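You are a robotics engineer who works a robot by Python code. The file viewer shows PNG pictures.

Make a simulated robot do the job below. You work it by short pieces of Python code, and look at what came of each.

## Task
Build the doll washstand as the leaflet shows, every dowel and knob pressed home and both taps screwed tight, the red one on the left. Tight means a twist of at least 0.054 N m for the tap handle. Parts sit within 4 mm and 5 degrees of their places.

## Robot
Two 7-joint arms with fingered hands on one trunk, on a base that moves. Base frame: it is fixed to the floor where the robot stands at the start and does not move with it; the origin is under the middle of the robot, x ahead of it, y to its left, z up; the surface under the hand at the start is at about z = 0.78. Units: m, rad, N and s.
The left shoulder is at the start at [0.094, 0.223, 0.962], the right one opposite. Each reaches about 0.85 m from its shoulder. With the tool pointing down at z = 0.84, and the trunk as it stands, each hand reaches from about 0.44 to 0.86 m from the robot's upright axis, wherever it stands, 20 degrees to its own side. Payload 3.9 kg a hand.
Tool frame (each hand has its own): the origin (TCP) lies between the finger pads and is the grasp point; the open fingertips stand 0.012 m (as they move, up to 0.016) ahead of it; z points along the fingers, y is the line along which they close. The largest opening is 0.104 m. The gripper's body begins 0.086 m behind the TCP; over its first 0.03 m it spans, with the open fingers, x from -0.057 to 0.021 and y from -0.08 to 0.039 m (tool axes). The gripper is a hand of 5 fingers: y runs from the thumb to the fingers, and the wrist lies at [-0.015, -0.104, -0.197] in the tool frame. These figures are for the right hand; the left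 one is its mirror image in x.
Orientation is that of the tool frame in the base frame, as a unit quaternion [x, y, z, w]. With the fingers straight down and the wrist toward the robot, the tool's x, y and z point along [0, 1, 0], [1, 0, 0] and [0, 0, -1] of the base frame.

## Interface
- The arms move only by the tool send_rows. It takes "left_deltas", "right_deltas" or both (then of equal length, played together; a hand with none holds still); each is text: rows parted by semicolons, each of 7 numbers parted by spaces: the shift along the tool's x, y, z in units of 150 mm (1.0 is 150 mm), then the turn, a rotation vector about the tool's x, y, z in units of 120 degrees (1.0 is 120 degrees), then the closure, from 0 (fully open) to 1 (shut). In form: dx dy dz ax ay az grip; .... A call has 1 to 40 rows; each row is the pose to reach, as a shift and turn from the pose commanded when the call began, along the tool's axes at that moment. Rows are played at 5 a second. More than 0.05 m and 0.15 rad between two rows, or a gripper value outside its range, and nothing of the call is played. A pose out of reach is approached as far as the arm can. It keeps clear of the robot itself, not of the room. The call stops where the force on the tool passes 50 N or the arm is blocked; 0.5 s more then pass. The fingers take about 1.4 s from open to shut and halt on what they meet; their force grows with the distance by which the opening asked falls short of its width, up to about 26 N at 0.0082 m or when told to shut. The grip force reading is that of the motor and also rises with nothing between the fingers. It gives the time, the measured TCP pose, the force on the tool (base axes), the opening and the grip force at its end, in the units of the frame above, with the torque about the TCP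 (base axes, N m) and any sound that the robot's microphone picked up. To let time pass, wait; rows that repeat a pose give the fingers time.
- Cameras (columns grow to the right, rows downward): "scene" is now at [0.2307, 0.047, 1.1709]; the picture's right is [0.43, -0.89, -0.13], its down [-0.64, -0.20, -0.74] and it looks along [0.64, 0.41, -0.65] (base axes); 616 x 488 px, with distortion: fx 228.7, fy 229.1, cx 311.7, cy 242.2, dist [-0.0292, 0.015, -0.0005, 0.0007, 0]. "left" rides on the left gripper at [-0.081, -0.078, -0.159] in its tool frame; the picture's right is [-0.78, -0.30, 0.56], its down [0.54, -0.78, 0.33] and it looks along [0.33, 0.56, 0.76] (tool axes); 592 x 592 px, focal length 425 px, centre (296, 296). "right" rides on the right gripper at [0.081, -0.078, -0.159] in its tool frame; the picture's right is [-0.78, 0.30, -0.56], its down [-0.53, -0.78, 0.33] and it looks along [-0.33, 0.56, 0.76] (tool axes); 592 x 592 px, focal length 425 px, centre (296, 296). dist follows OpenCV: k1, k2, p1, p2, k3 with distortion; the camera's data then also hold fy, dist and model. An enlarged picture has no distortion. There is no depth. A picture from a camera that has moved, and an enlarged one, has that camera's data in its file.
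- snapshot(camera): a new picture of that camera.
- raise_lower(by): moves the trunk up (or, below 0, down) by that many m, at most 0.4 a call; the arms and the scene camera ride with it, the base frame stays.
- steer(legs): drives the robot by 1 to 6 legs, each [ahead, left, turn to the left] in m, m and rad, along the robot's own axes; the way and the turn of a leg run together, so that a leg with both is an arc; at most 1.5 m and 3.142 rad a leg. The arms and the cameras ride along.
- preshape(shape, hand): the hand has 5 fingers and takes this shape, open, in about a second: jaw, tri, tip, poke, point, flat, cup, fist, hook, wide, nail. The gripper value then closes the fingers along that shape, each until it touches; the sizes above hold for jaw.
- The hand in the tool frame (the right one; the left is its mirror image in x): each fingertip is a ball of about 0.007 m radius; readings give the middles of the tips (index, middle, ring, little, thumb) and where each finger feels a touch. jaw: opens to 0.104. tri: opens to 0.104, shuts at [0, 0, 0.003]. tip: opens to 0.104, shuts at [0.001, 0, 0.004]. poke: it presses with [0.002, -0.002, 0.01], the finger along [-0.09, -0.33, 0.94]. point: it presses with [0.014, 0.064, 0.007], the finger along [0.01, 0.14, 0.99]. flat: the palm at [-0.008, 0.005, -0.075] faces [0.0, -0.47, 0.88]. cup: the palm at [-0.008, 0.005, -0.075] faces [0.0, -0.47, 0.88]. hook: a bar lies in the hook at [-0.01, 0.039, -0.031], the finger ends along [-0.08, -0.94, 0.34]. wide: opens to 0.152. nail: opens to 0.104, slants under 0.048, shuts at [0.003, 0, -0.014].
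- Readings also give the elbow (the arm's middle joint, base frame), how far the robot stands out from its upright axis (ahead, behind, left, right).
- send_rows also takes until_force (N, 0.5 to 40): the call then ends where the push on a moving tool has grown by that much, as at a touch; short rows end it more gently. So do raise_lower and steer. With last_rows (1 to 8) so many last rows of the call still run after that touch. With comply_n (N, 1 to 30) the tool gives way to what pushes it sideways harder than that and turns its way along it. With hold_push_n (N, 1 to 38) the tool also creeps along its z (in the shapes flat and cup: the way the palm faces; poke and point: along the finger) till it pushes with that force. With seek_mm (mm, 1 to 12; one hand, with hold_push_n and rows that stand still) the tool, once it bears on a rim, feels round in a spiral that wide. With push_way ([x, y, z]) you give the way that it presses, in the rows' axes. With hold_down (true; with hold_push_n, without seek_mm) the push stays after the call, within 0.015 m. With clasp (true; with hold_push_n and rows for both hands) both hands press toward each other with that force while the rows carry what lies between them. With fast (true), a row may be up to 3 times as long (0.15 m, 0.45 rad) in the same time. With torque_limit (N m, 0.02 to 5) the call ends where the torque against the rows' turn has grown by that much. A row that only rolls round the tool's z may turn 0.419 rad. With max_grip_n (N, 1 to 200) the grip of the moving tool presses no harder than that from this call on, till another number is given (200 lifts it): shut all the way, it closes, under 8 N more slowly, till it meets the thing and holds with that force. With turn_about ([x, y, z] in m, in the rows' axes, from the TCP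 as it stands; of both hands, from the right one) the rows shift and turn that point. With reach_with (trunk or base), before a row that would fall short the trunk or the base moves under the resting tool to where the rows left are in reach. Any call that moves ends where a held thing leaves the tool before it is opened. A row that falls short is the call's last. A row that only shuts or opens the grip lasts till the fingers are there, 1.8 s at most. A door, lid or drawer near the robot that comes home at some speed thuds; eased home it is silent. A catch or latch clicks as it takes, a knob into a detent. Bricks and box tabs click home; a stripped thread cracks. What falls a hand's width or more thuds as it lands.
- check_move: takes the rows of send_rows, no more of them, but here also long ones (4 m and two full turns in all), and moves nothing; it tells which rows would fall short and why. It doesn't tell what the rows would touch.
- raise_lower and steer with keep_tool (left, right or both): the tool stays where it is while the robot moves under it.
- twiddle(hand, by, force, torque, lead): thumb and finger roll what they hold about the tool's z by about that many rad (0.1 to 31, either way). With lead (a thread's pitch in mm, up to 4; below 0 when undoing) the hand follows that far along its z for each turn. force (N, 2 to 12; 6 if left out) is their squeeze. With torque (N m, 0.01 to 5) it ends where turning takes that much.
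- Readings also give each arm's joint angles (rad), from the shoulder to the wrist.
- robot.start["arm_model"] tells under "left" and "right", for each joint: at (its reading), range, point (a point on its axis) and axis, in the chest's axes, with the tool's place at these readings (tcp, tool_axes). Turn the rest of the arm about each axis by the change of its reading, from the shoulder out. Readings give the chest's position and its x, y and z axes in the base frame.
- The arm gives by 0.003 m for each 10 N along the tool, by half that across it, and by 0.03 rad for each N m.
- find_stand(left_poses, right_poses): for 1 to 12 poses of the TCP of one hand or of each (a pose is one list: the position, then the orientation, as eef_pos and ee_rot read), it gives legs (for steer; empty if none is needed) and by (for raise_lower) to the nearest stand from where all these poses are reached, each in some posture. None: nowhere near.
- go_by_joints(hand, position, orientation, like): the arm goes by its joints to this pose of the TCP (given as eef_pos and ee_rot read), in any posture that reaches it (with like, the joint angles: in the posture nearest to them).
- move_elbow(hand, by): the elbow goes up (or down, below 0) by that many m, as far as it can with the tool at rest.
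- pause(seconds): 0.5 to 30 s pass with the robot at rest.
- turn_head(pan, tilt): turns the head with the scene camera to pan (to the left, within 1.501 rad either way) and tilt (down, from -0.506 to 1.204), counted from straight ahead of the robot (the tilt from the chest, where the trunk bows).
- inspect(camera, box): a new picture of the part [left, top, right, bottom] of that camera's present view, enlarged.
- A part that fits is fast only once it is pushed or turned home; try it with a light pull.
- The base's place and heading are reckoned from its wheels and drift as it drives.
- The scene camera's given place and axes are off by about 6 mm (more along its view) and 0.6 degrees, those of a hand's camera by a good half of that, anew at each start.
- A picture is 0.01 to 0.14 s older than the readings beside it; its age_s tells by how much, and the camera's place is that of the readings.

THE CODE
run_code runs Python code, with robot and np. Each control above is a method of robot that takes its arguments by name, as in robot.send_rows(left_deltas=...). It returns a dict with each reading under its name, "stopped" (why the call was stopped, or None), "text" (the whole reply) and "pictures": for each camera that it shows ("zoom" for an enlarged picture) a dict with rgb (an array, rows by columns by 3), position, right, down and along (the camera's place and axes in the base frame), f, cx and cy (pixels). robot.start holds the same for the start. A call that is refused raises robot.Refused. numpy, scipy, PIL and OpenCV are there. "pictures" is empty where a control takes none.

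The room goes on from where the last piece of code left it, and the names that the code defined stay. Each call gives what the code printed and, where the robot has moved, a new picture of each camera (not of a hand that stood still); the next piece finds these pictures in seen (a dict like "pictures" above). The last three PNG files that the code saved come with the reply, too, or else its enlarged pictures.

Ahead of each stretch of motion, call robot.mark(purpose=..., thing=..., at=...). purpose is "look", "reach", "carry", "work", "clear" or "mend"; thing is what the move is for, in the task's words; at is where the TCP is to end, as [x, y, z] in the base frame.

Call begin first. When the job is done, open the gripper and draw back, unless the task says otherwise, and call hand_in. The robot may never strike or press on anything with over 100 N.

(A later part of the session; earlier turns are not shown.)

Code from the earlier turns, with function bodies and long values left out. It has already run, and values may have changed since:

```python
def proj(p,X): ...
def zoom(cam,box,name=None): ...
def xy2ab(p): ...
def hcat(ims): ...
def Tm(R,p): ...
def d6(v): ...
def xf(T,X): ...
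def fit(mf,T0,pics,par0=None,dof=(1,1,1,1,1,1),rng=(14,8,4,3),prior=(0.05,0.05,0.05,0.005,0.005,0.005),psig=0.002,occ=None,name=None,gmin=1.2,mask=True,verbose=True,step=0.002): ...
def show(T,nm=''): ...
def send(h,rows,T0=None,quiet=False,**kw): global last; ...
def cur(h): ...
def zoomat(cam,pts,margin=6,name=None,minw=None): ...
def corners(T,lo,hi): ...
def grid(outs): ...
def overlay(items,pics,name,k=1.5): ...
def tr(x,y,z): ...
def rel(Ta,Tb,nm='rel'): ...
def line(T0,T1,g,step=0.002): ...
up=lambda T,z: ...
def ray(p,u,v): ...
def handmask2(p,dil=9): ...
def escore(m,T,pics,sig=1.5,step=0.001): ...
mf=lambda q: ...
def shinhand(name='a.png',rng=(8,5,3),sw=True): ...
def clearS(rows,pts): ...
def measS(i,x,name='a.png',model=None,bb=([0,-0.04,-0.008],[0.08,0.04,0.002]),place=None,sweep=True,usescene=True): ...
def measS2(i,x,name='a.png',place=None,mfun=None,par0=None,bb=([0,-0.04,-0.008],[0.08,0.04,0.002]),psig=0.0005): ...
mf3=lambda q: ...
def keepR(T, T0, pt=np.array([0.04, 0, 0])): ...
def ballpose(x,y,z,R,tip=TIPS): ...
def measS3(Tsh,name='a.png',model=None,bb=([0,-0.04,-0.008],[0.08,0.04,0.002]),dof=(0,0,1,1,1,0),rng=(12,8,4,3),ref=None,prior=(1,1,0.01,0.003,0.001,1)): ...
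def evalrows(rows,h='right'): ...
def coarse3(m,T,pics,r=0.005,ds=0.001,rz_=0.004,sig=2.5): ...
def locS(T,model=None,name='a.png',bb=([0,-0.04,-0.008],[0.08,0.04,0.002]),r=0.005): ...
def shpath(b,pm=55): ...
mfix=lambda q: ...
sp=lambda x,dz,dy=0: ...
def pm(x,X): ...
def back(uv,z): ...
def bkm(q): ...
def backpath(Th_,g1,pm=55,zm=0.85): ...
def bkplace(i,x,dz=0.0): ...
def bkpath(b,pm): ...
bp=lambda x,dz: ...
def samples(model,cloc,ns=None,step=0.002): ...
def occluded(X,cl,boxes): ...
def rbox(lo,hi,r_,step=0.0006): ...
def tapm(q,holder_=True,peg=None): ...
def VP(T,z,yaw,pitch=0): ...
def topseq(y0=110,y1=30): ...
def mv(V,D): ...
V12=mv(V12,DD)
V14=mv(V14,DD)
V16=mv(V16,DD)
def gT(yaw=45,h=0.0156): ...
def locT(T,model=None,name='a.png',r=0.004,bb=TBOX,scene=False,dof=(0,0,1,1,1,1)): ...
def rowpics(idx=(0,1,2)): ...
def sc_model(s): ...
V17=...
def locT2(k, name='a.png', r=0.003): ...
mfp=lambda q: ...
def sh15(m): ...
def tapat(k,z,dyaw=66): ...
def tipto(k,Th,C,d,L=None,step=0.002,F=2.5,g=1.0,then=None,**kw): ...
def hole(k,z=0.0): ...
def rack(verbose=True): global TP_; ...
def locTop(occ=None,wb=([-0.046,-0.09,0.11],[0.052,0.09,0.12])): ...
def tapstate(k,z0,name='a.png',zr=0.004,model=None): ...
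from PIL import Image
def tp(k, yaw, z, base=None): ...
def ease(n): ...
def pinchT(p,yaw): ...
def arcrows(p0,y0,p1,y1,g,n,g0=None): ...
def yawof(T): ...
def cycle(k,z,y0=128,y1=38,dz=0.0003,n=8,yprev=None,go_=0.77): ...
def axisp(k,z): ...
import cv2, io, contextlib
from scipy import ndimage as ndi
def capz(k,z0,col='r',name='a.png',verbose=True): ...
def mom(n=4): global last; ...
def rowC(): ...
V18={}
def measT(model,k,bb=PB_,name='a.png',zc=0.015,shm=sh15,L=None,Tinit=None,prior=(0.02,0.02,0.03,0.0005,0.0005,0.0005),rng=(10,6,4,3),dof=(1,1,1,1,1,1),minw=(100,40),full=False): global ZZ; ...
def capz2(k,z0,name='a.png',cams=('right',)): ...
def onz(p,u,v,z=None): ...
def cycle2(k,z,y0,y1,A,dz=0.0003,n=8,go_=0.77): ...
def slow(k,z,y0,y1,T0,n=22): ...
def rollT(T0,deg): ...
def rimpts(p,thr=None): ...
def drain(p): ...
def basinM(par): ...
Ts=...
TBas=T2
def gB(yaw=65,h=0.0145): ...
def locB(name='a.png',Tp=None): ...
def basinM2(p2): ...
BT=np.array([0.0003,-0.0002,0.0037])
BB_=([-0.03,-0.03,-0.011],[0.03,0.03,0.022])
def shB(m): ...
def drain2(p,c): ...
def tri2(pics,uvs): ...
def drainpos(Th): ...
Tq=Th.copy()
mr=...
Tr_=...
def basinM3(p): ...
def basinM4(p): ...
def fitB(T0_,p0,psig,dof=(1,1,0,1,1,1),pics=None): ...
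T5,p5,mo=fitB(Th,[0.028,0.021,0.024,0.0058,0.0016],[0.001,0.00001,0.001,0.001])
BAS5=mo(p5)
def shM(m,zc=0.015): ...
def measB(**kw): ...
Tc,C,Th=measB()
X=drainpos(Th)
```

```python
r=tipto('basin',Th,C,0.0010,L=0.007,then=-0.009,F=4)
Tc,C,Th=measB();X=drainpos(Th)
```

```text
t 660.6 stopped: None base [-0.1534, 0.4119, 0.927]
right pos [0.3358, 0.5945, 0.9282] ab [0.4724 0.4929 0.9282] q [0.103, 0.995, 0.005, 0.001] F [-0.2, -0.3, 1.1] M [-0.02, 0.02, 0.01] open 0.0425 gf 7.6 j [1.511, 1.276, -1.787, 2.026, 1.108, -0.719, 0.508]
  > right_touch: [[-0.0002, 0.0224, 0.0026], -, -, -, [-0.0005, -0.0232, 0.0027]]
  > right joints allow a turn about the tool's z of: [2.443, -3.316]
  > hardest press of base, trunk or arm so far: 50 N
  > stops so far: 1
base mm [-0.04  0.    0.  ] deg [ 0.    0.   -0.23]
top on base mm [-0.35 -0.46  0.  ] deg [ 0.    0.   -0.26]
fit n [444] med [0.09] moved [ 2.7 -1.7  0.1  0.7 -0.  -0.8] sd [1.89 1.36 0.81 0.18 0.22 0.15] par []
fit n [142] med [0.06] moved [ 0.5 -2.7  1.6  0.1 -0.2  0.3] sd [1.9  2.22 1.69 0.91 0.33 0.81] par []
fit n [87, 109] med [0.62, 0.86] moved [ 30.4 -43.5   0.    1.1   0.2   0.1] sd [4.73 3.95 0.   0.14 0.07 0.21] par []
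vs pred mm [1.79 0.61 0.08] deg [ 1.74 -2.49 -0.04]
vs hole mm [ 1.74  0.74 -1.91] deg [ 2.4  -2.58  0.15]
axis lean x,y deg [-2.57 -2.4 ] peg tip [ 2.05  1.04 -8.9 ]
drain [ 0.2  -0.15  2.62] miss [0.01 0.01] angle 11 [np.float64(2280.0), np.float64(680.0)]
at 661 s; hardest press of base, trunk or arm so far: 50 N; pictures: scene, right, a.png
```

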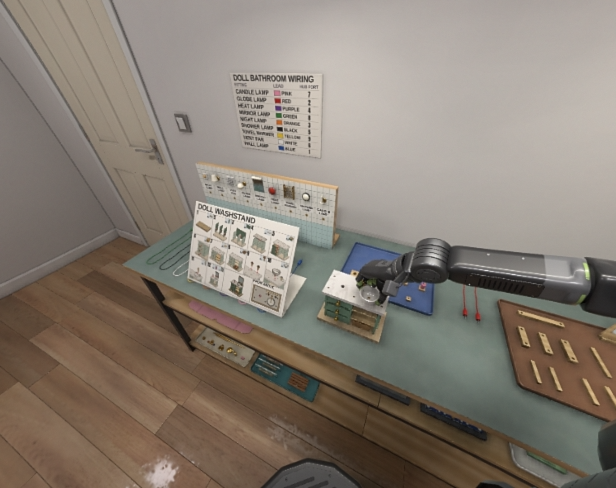

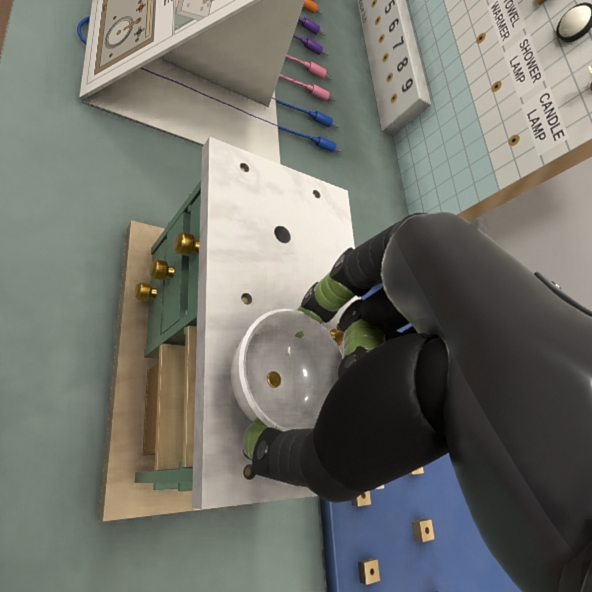

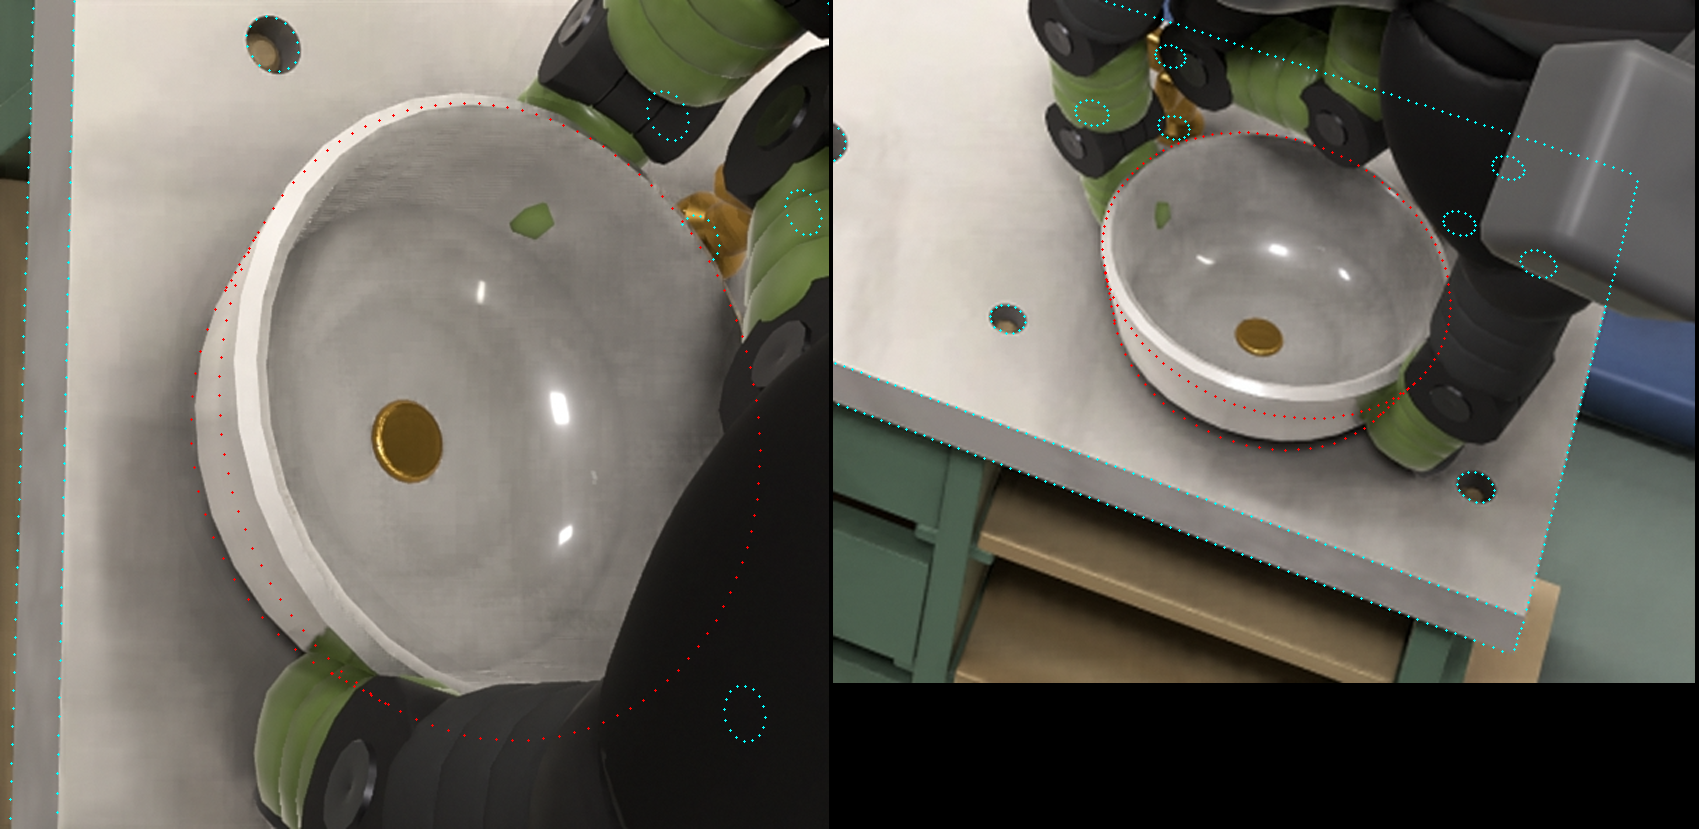

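```python
Tc,C,Th=measB(Tinit=hole('basin',0.0005))
z=zoom('scene',[184,200,300,318]);z2=zoom('scene',[184,248,290,318])
Image.fromarray(hcat([cv2.resize(z['rgb'],None,fx=1.6,fy=1.6,interpolation=cv2.INTER_CUBIC),cv2.resize(z2['rgb'],None,fx=1.6,fy=1.6,interpolation=cv2.INTER_CUBIC)])).save('b.png')
```

```text
base mm [-0.04  0.    0.  ] deg [ 0.    0.   -0.23]
top on base mm [-0.36 -0.48  0.  ] deg [ 0.    0.   -0.27]
fit n [444] med [0.1] moved [ 2.4 -1.8  0.4  0.7  0.  -0.8] sd [1.92 1.37 0.82 0.18 0.23 0.15] par []
fit n [131] med [0.05] moved [ 0.4 -2.6  1.7 -0.  -0.2  0.4] sd [1.92 2.32 1.89 0.97 0.36 0.87] par []
fit n [98, 118] med [0.37, 0.36] moved [-14.7  12.6  -0.   -0.1  -0.    0.5] sd [3.13 2.06 0.   0.07 0.04 0.11] par []
vs pred mm [-0.34 -0.25  0.51] deg [-0.84  0.72 -0.01]
vs hole mm [-0.32 -0.23  1.01] deg [-0.84  0.72  0.01]
axis lean x,y deg [0.72 0.84] peg tip [-0.41 -0.34 -5.99]
at 661 s; hardest press of base, trunk or arm so far: 50 N; pictures: a.png, b.png
```

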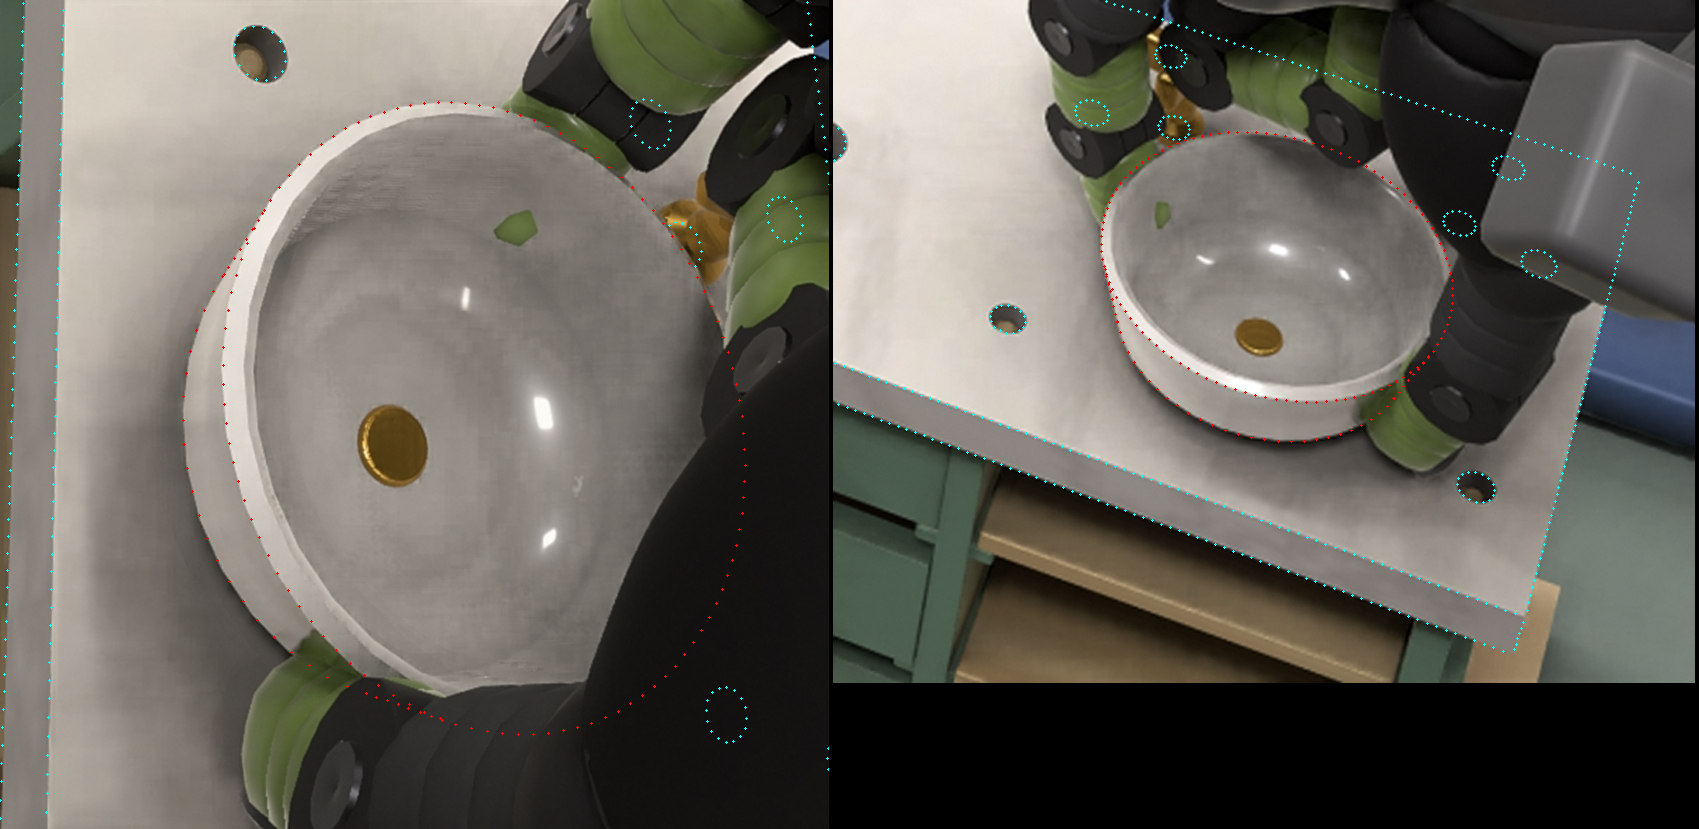

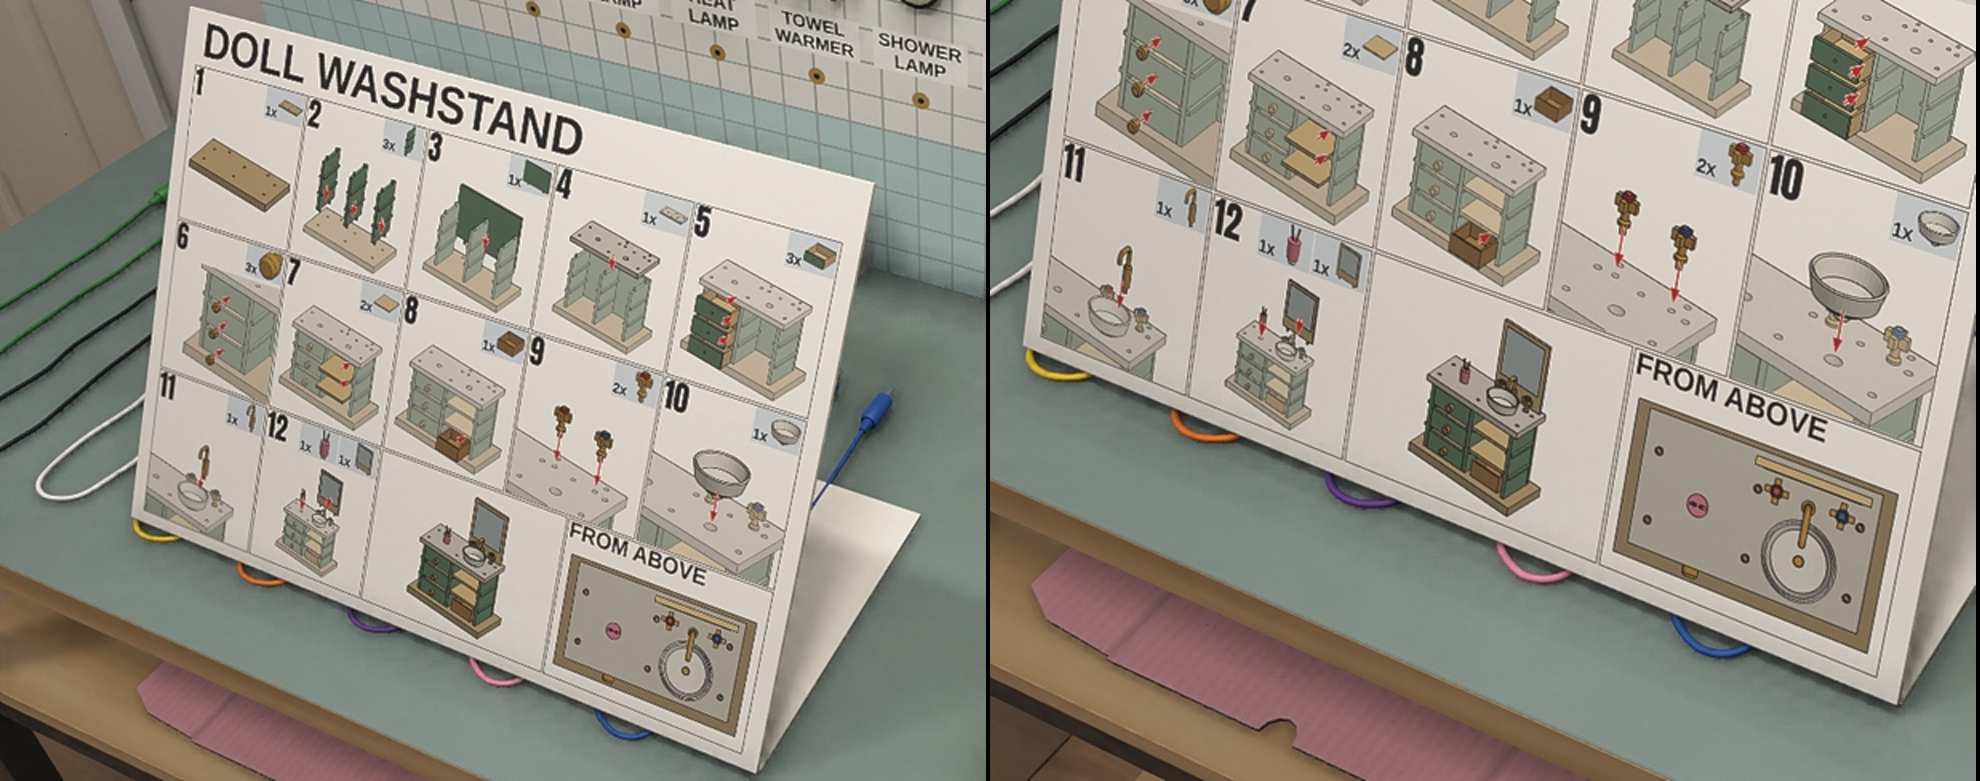

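```python
T0=C@cur('right');R_=T0[:3,:3]
def rimT(h): return Tm(R_,hole('basin',h)[:3,3]-R_@BT)
print((xf(np.linalg.inv(hole('basin')),xf(T0,BT[None]))*1000).round(2))
robot.mark(purpose='work',thing='basin',at=[float(v) for v in rimT(0.028)[:3,3]])
rows=[(T0,0.41),(rimT(0.017),0.41),(rimT(0.025),0.41),(rimT(0.032),0.45),(rimT(0.033),0.625),(rimT(0.033),0.625)]
r=send('right',rows,T0);print(r['right_fingertips'])
Tc,C,Th=measB(Tinit=hole('basin',0.0005));T0=C@cur('right');print((xf(np.linalg.inv(hole('basin')),xf(T0,np.array(r['right_fingertips'])[[0,4]]))*1000).round(2))
```

```text
[[ 0.34 -0.09  9.32]]
t 663.4 stopped: None base [-0.1534, 0.4119, 0.927]
right pos [0.335, 0.5943, 0.9534] ab [0.4716 0.4929 0.9534] q [0.103, 0.995, 0.005, 0.002] F [0.6, 0.7, -0.5] M [0.0, 0.02, 0.0] open 0.0374 gf 0.0 j [1.559, 1.285, -1.775, 2.044, 1.162, -0.764, 0.485]
  > right joints allow a turn about the tool's z of: [2.443, -3.316]
  > hardest press of base, trunk or arm so far: 50 N
  > stops so far: 1
[[-0.0001, 0.0212, 0.0037], [-0.0095, -0.004, -0.0489], [-0.0253, -0.007, -0.0566], [-0.0356, -0.0074, -0.0629], [-0.0003, -0.0265, 0.0024]]
base mm [-0.11  0.    0.  ] deg [ 0.    0.   -0.23]
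top on base mm [-0.32 -0.54  0.  ] deg [ 0.    0.   -0.26]
fit n [497] med [0.12] moved [ 1.8 -0.2  0.8  0.3  0.6 -0.1] sd [1.75 1.09 0.71 0.16 0.2  0.14] par []
fit n [202] med [0.05] moved [ 0.5 -2.3  1.5 -0.3 -0.2  0.8] sd [1.57 1.46 1.31 0.32 0.18 0.26] par []
fit n [121, 131] med [0.26, 0.3] moved [-1.5  8.7 -0.  -0.  -0.4  0.3] sd [2.4  1.57 0.   0.06 0.03 0.09] par []
vs pred mm [-0.17 -0.46  0.34] deg [-0.08  0.5  -0.  ]
vs hole mm [-0.14 -0.39  0.84] deg [-0.08  0.5  -0.02]
axis lean x,y deg [0.5  0.08] peg tip [-0.2  -0.4  -6.16]
[[  9.44  19.83  32.82]
 [-10.41 -23.55  33.73]]
at 663 s; hardest press of base, trunk or arm so far: 50 N; pictures: scene, right, a.png
```

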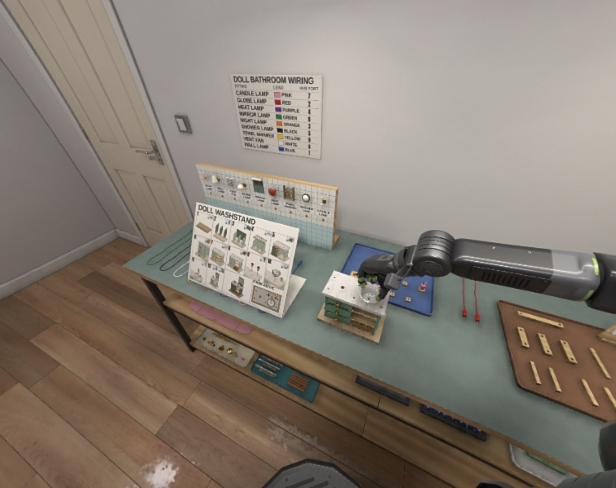

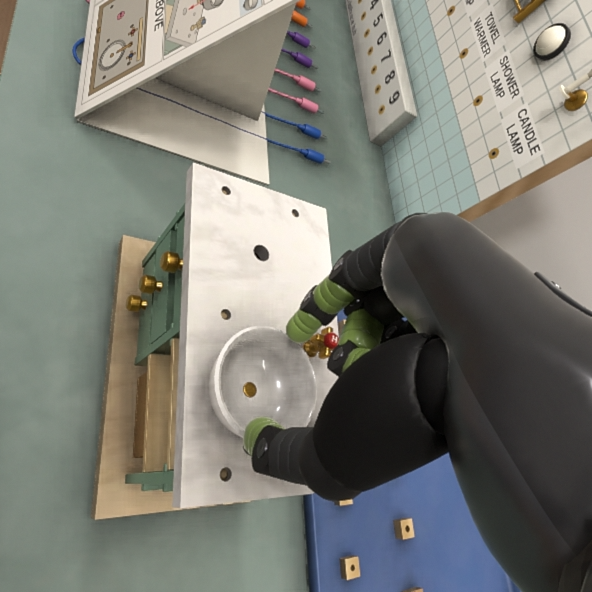

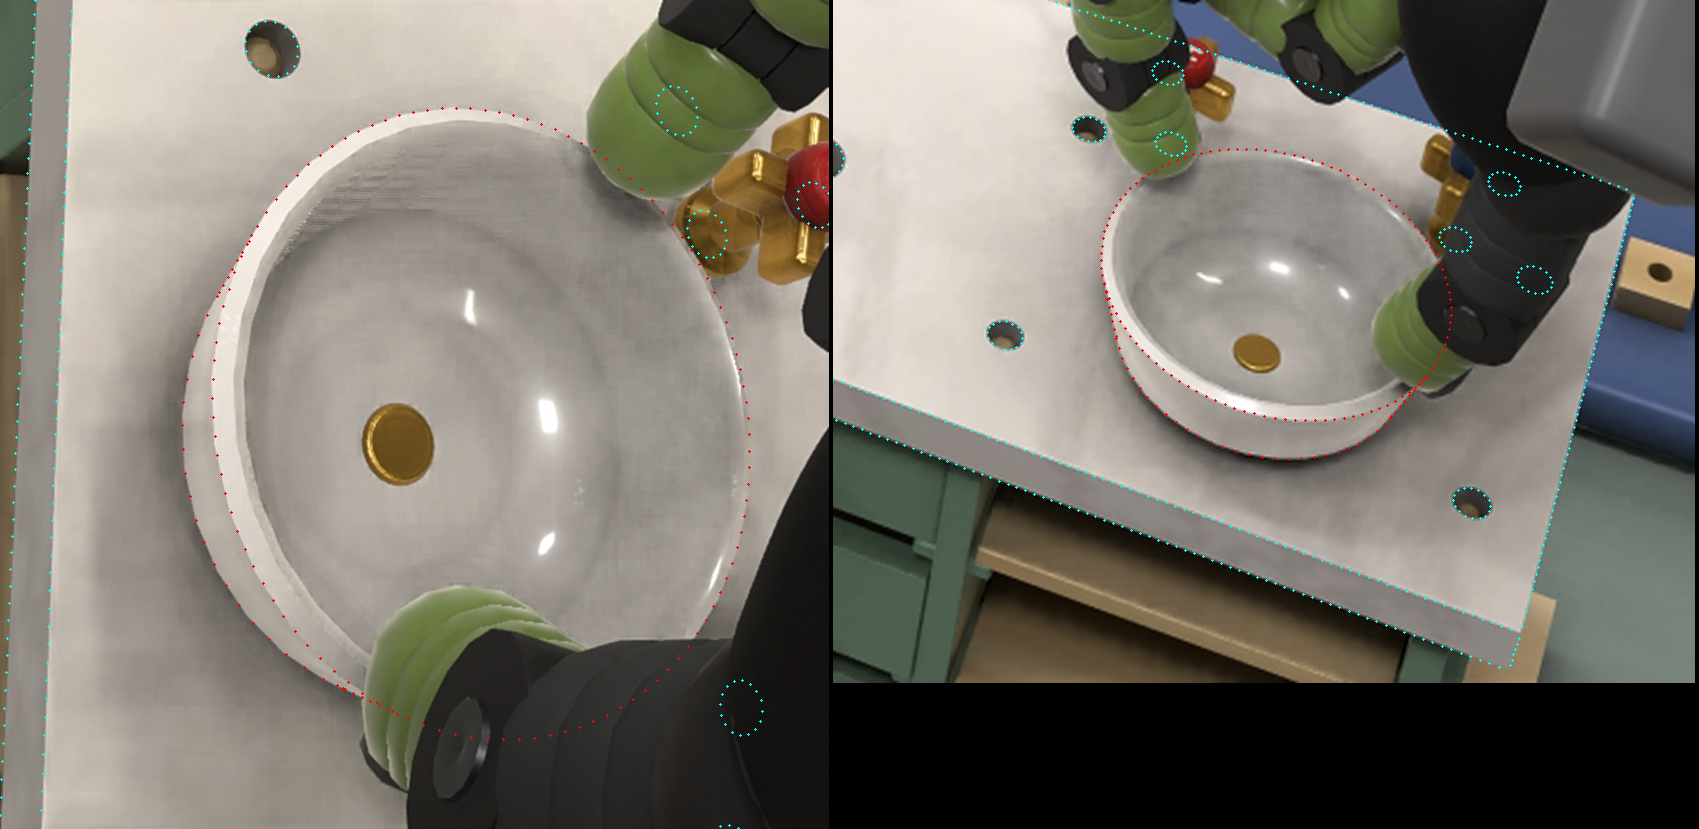

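```python
rows=[(T0,0.59)]+line(T0,rimT(0.022),0.59,0.002)
r=send('right',rows,T0,until_force=3);print(r['right_fingertips'])
Tc,C,Th=measB(Tinit=hole('basin',0.0005));T0=C@cur('right');print((xf(np.linalg.inv(hole('basin')),xf(T0,np.array(r['right_fingertips'])[[0,4]]))*1000).round(2))
```

```text
t 665.3 stopped: stopped in row 7 (right hand): the force on the tool changed by as much as was asked; the commanded pose now lies on the row's line, as far along as the tool got base [-0.1534, 0.4119, 0.927]
right pos [0.3358, 0.5956, 0.9478] ab [0.4727 0.494  0.9478] q [0.103, 0.995, 0.005, 0.002] F [0.8, -0.2, 3.9] M [-0.06, 0.05, -0.01] open 0.0427 gf 0.2 j [1.543, 1.281, -1.777, 2.039, 1.148, -0.754, 0.49]
  > right_touch: [[-0.0003, 0.0256, 0.0101], -, -, -, [0.0001, -0.0278, 0.0099]]
  > right joints allow a turn about the tool's z of: [2.443, -3.316]
  > hardest press of base, trunk or arm so far: 50 N
  > stops so far: 1
  > stopped in row 7 (right hand): the force on the tool changed by as much as was asked; the commanded pose now lies on the row's line, as far along as the tool got
[[0.0001, 0.0279, 0.0045], [-0.0086, -0.0025, -0.0466], [-0.0256, -0.0073, -0.0551], [-0.0363, -0.0077, -0.0629], [-0.0004, -0.0299, 0.0045]]
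base mm [-0.01  0.    0.  ] deg [ 0.    0.   -0.24]
top on base mm [-0.33 -0.27  0.  ] deg [ 0.    0.   -0.25]
fit n [478] med [0.12] moved [ 0.1 -3.4  1.3  0.2 -0.1  0.7] sd [1.37 1.38 0.61 0.19 0.16 0.12] par []
fit n [232] med [0.06] moved [ 0.5 -2.5  1.6 -0.4 -0.3  0.9] sd [1.51 1.38 1.14 0.29 0.18 0.24] par []
fit n [106, 124] med [0.29, 0.29] moved [ 6.5  4.9  0.   0.1 -0.2  0.3] sd [2.91 1.89 0.   0.06 0.04 0.1 ] par []
vs pred mm [-0.   -0.1   0.27] deg [0.37 0.28 0.  ]
vs hole mm [-0.1  -0.36  0.77] deg [0.37 0.28 0.  ]
axis lean x,y deg [ 0.28 -0.37] peg tip [-0.13 -0.32 -6.23]
[[ 12.1   25.58  26.4 ]
 [-11.68 -27.1   25.98]]
at 665 s; hardest press of base, trunk or arm so far: 50 N; pictures: scene, right, a.png
```

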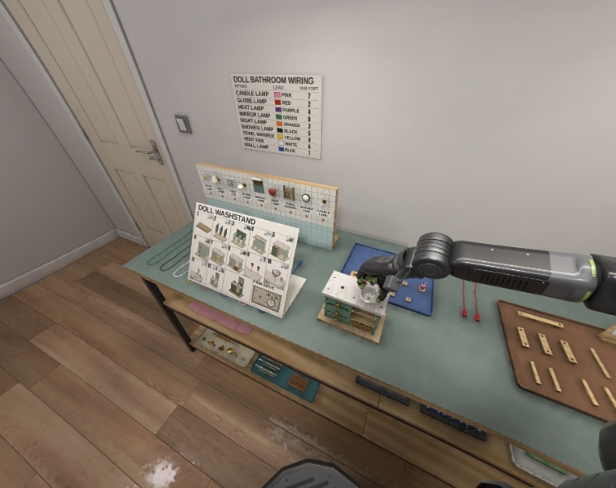

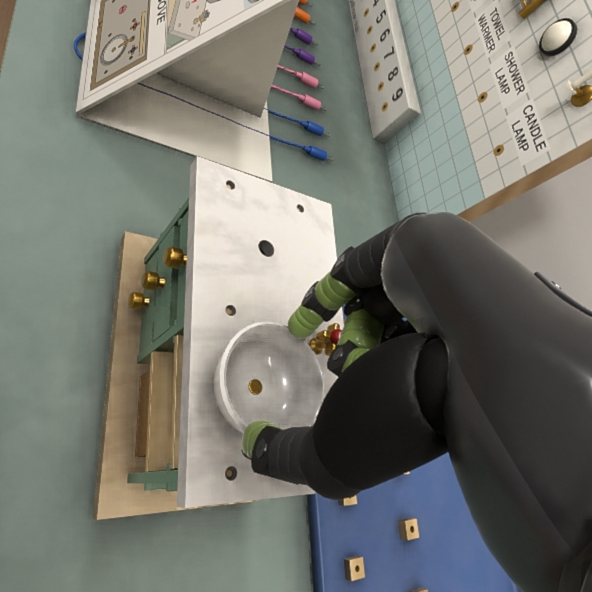

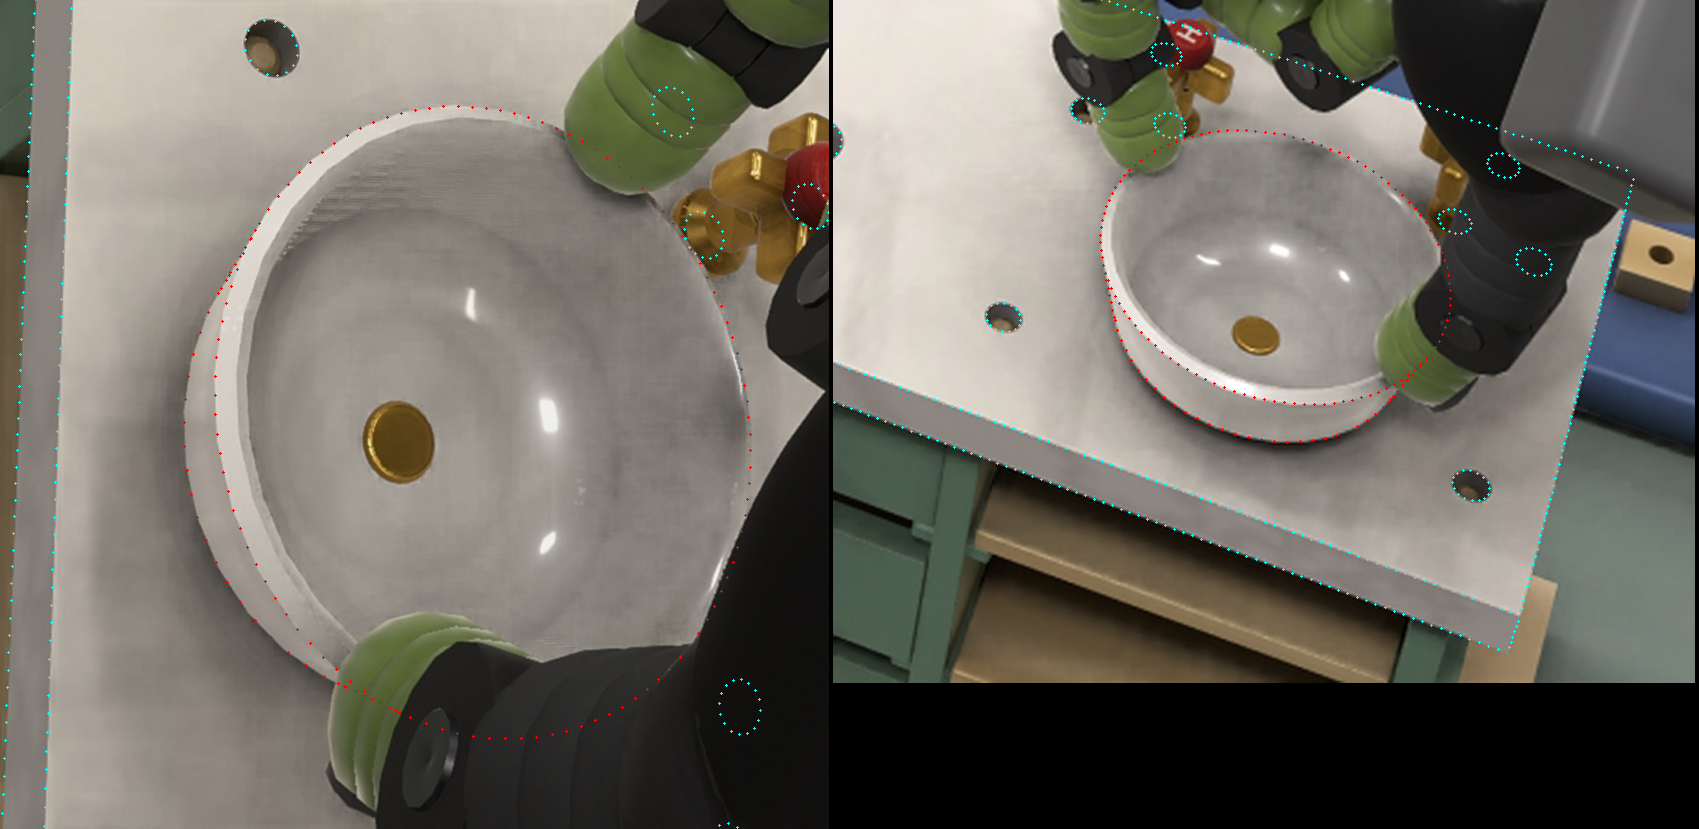

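```python
T0=cur('right')
r=send('right',line(T0,up(T0,-0.008),0.59,0.0008),T0,until_force=9);print(r['right_fingertips'])
Tc,C,Th=measB(Tinit=hole('basin',0.0005))
```

```text
t 667.8 stopped: stopped in row 10 (right hand): the force on the tool changed by as much as was asked; the commanded pose now lies on the row's line, as far along as the tool got base [-0.1534, 0.4119, 0.927]
right pos [0.336, 0.5957, 0.9476] ab [0.4729 0.4941 0.9476] q [0.102, 0.995, 0.007, 0.004] F [0.5, -0.1, 3.6] M [0.0, 0.03, 0.02] open 0.0415 gf 1.0 j [1.536, 1.285, -1.772, 2.04, 1.138, -0.747, 0.492]
  > right_touch: [[0.0002, 0.0252, 0.0101], -, -, -, [0.0017, -0.0263, 0.009]]
  > right joints allow a turn about the tool's z of: [2.443, -3.316]
  > hardest press of base, trunk or arm so far: 50 N
  > stops so far: 1
  > stopped in row 10 (right hand): the force on the tool changed by as much as was asked; the commanded pose now lies on the row's line, as far along as the tool got
[[0.0002, 0.0266, 0.0042], [-0.0089, -0.0042, -0.0501], [-0.0248, -0.0058, -0.0582], [-0.0366, -0.0081, -0.0637], [0.0001, -0.0285, 0.0017]]
base mm [-0.19  0.    0.  ] deg [ 0.    0.   -0.24]
top on base mm [-0.36 -0.09  0.  ] deg [ 0.    0.   -0.26]
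fit n [479] med [0.13] moved [ 0.2 -2.5  3.3 -0.1  0.2  0.4] sd [1.41 1.36 0.62 0.18 0.17 0.12] par []
fit n [198] med [0.06] moved [ 0.6 -2.5  1.4 -0.5 -0.3  0.9] sd [1.65 1.4  1.37 0.32 0.19 0.26] par []
fit n [110, 124] med [0.29, 0.24] moved [-0.4  8.  -0.  -0.1 -0.1  0.3] sd [2.55 1.68 0.   0.06 0.03 0.09] par []
vs pred mm [-0.25 -0.07  0.27] deg [-0.02  0.46 -0.  ]
vs hole mm [-0.03 -0.26  0.77] deg [-0.02  0.46  0.  ]
axis lean x,y deg [0.46 0.02] peg tip [-0.08 -0.27 -6.23]
at 668 s; hardest press of base, trunk or arm so far: 50 N; pictures: scene, a.png
```

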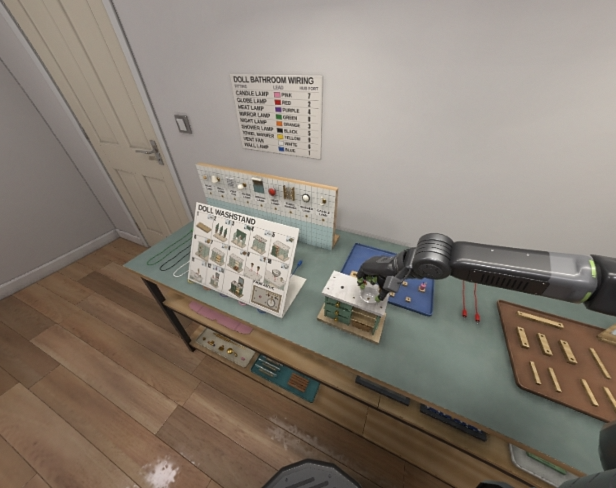

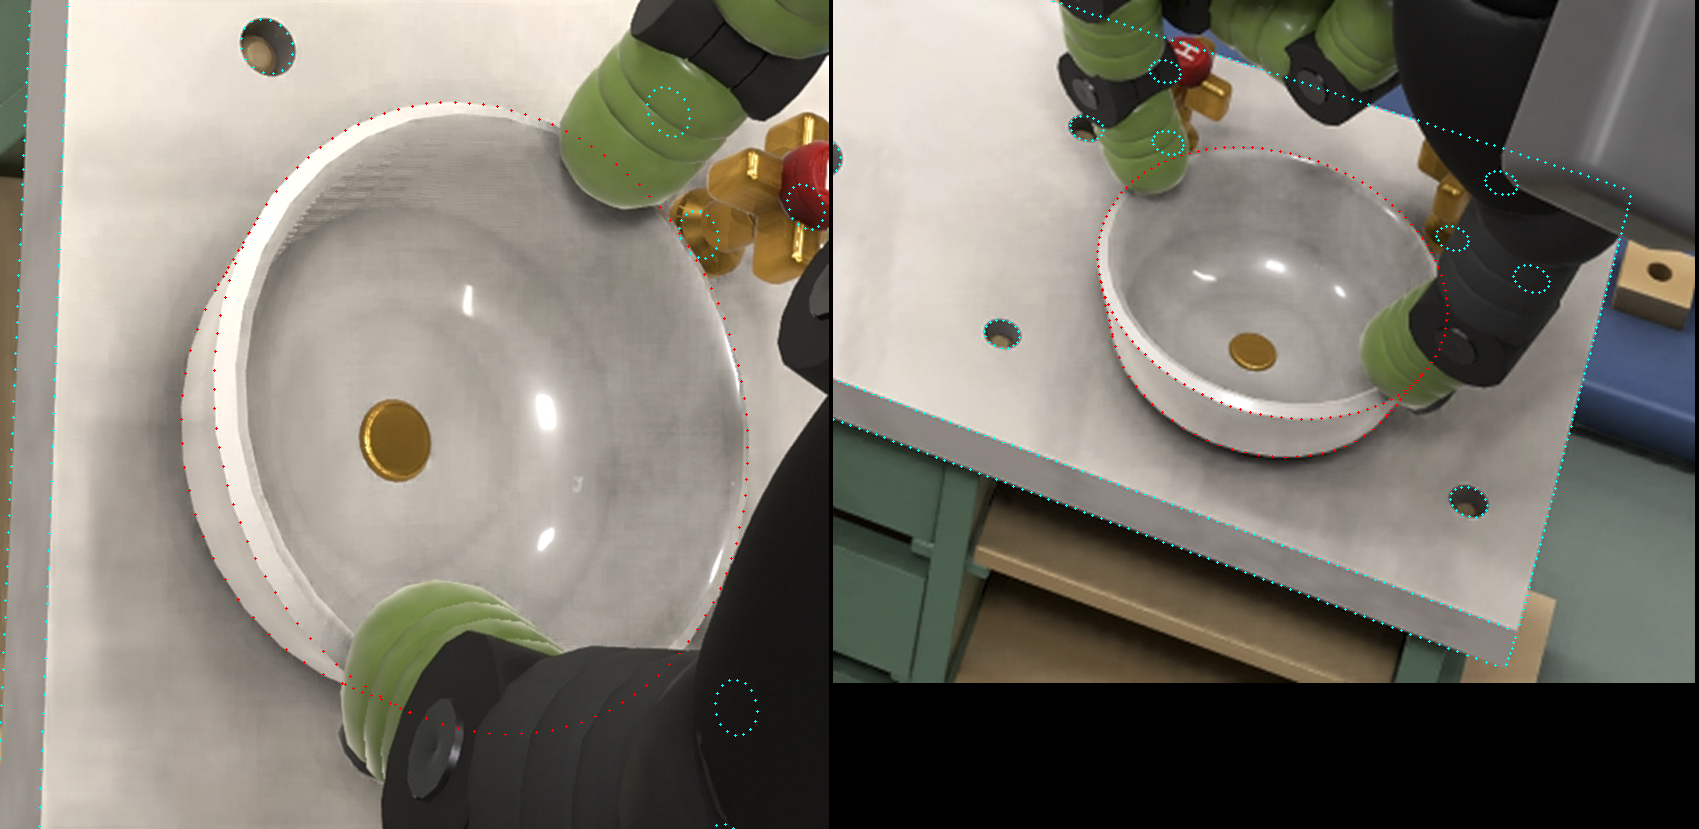

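```python
def basH(p):
    hz,w,t,yaw=p
    m=mo(p5);c,s=np.cos(yaw*10),np.sin(yaw*10)
    m['boxes']=[([-w,-w,hz-t],[w,w,hz])];return m
outs=[];pics=[]
for nm,p in (('14',V14['basin']),('16',V16['basin']),('17',V17['basin']),('18',V18['basin'])):
    p=dict(p);p['nohm']=True;p.pop('mask',None)
    T_=Ts if nm=='14' else TBas@tr(0,0,0.001)
    with contextlib.redirect_stdout(io.StringIO()): T_=coarse3(mo(p5),T_,[p],r=0.003,ds=0.0005,rz_=0)
    T_,_=fit(mo(p5),T_,[p],dof=(0,0,0,1,1,1),rng=(8,5,3),step=0.0007,gmin=0.8,prior=(1,1,1,0.003,0.003,0.003),verbose=False)
    show(T_,nm);outs.append((T_,p))
# holder, seen bare after the lift
z=handmask2(zoomat('scene',corners(TBas,[-0.02,-0.02,-0.012],[0.02,0.02,0.002]),minw=40),5)
Image.fromarray(hcat([cv2.resize(z['rgb'],None,fx=1.4,fy=1.4),cv2.resize(V14['basin']['rgb'][170:420,190:420],None,fx=3.6,fy=3.6,interpolation=cv2.INTER_CUBIC)])).save('a.png')
```

```text
14 ab [0.6726 0.5745 0.794 ] rpy [ 0.   0.  -0.8]
16 ab [0.6721 0.5758 0.7951] rpy [ 0.   0.  -0.8]
17 ab [0.6719 0.5743 0.7966] rpy [ 0.   0.  -0.8]
18 ab [0.6724 0.5765 0.7967] rpy [ 0.   0.  -0.8]
at 668 s; hardest press of base, trunk or arm so far: 50 N; pictures: a.png
```

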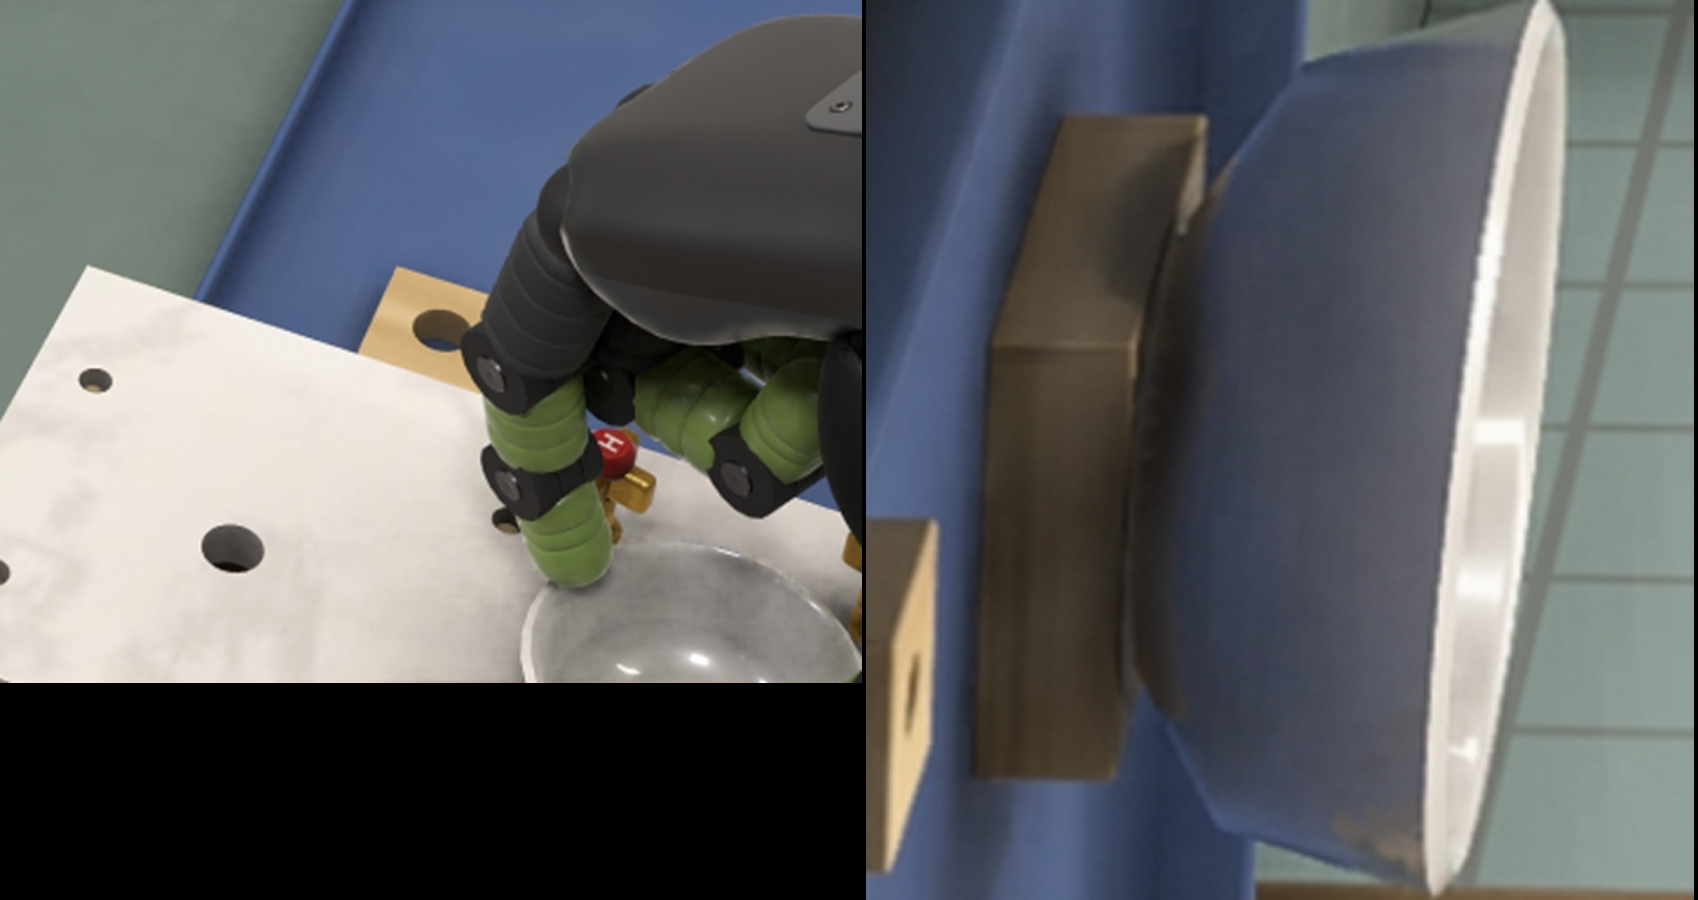

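```python
T_,p=outs[0]
def holderM(q): hz,w,t=q;return dict(boxes=[([-w,-w,hz-t],[w,w,hz])])
best=max((escore(holderM((hz,w,0.009)),T_@d6([0,0,np.radians(y),0,0,0]),[p],1.5),hz,w,y) for hz in np.arange(-0.002,0.0011,0.0005) for w in np.arange(0.014,0.0185,0.0005) for y in (-2,0,2));print(best)
Th2,q=fit(holderM,T_@d6([0,0,np.radians(best[3]),0,0,0]),[p],par0=[best[1],best[2],0.009],dof=(0,0,1,0,0,0),rng=(5,3,2),step=0.0007,gmin=0.6,occ=[(T_,mo(p5))],mask=False)
overlay([(T_,mo(p5)),(Th2,holderM(q))],[p],'a.png',k=2.2)
```

```text
(np.float32(3104.2742), np.float64(-0.0015), np.float64(0.015500000000000002), 0)
fit n [234] med [0.48] moved [ 0.   0.   4.3 -0.   0.  -0. ] sd [0.   0.   3.82 0.   0.   0.  ] par [-0.98 15.36  9.6 ]
at 668 s; hardest press of base, trunk or arm so far: 50 N; pictures: a.png
```

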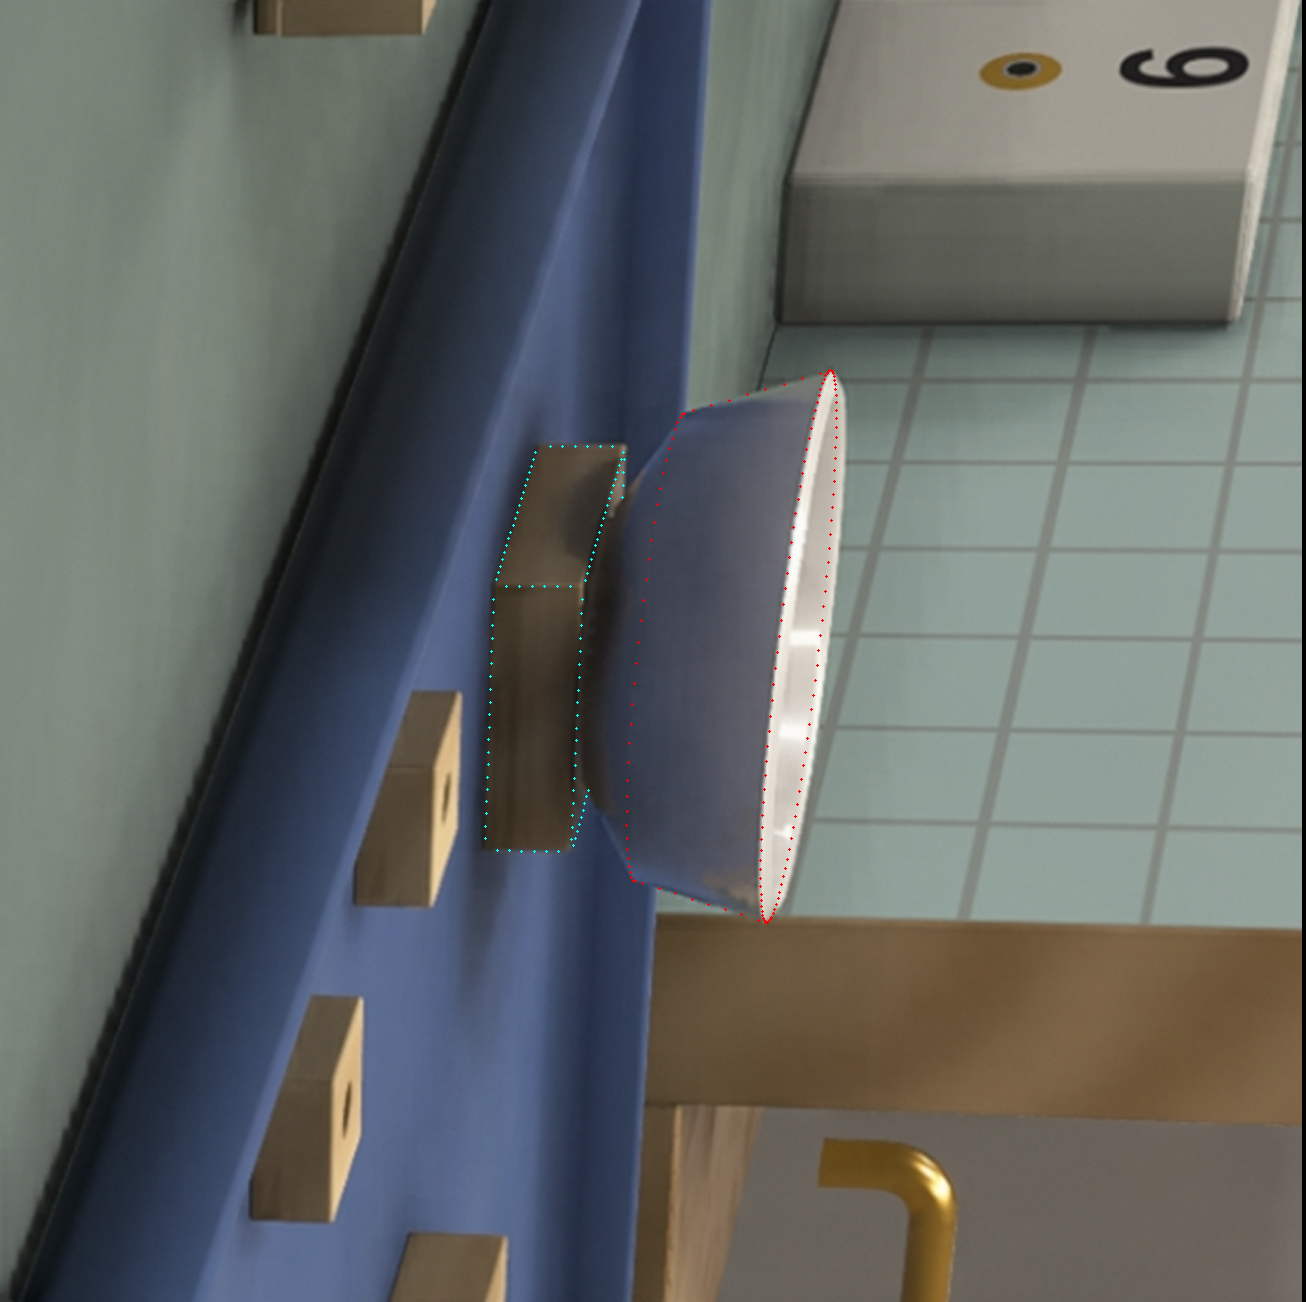

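```python
TBASIN=hole('basin',0.0008)
ps=[V14['spout'],V16['spout'],V17['spout'],V18['spout']]
Image.fromarray(grid([cv2.resize(p['rgb'],None,fx=1.4,fy=1.4,interpolation=cv2.INTER_CUBIC) for p in ps])).save('a.png')
print({k:(xy2ab(p['position']).round(3).tolist()) for k,p in V12.items()})
```

```text
{'spout': [0.222, 0.302, 0.985], 'taps': [0.222, 0.302, 0.985], 'cup': [0.222, 0.302, 0.985]}
at 668 s; hardest press of base, trunk or arm so far: 50 N; pictures: a.png
```

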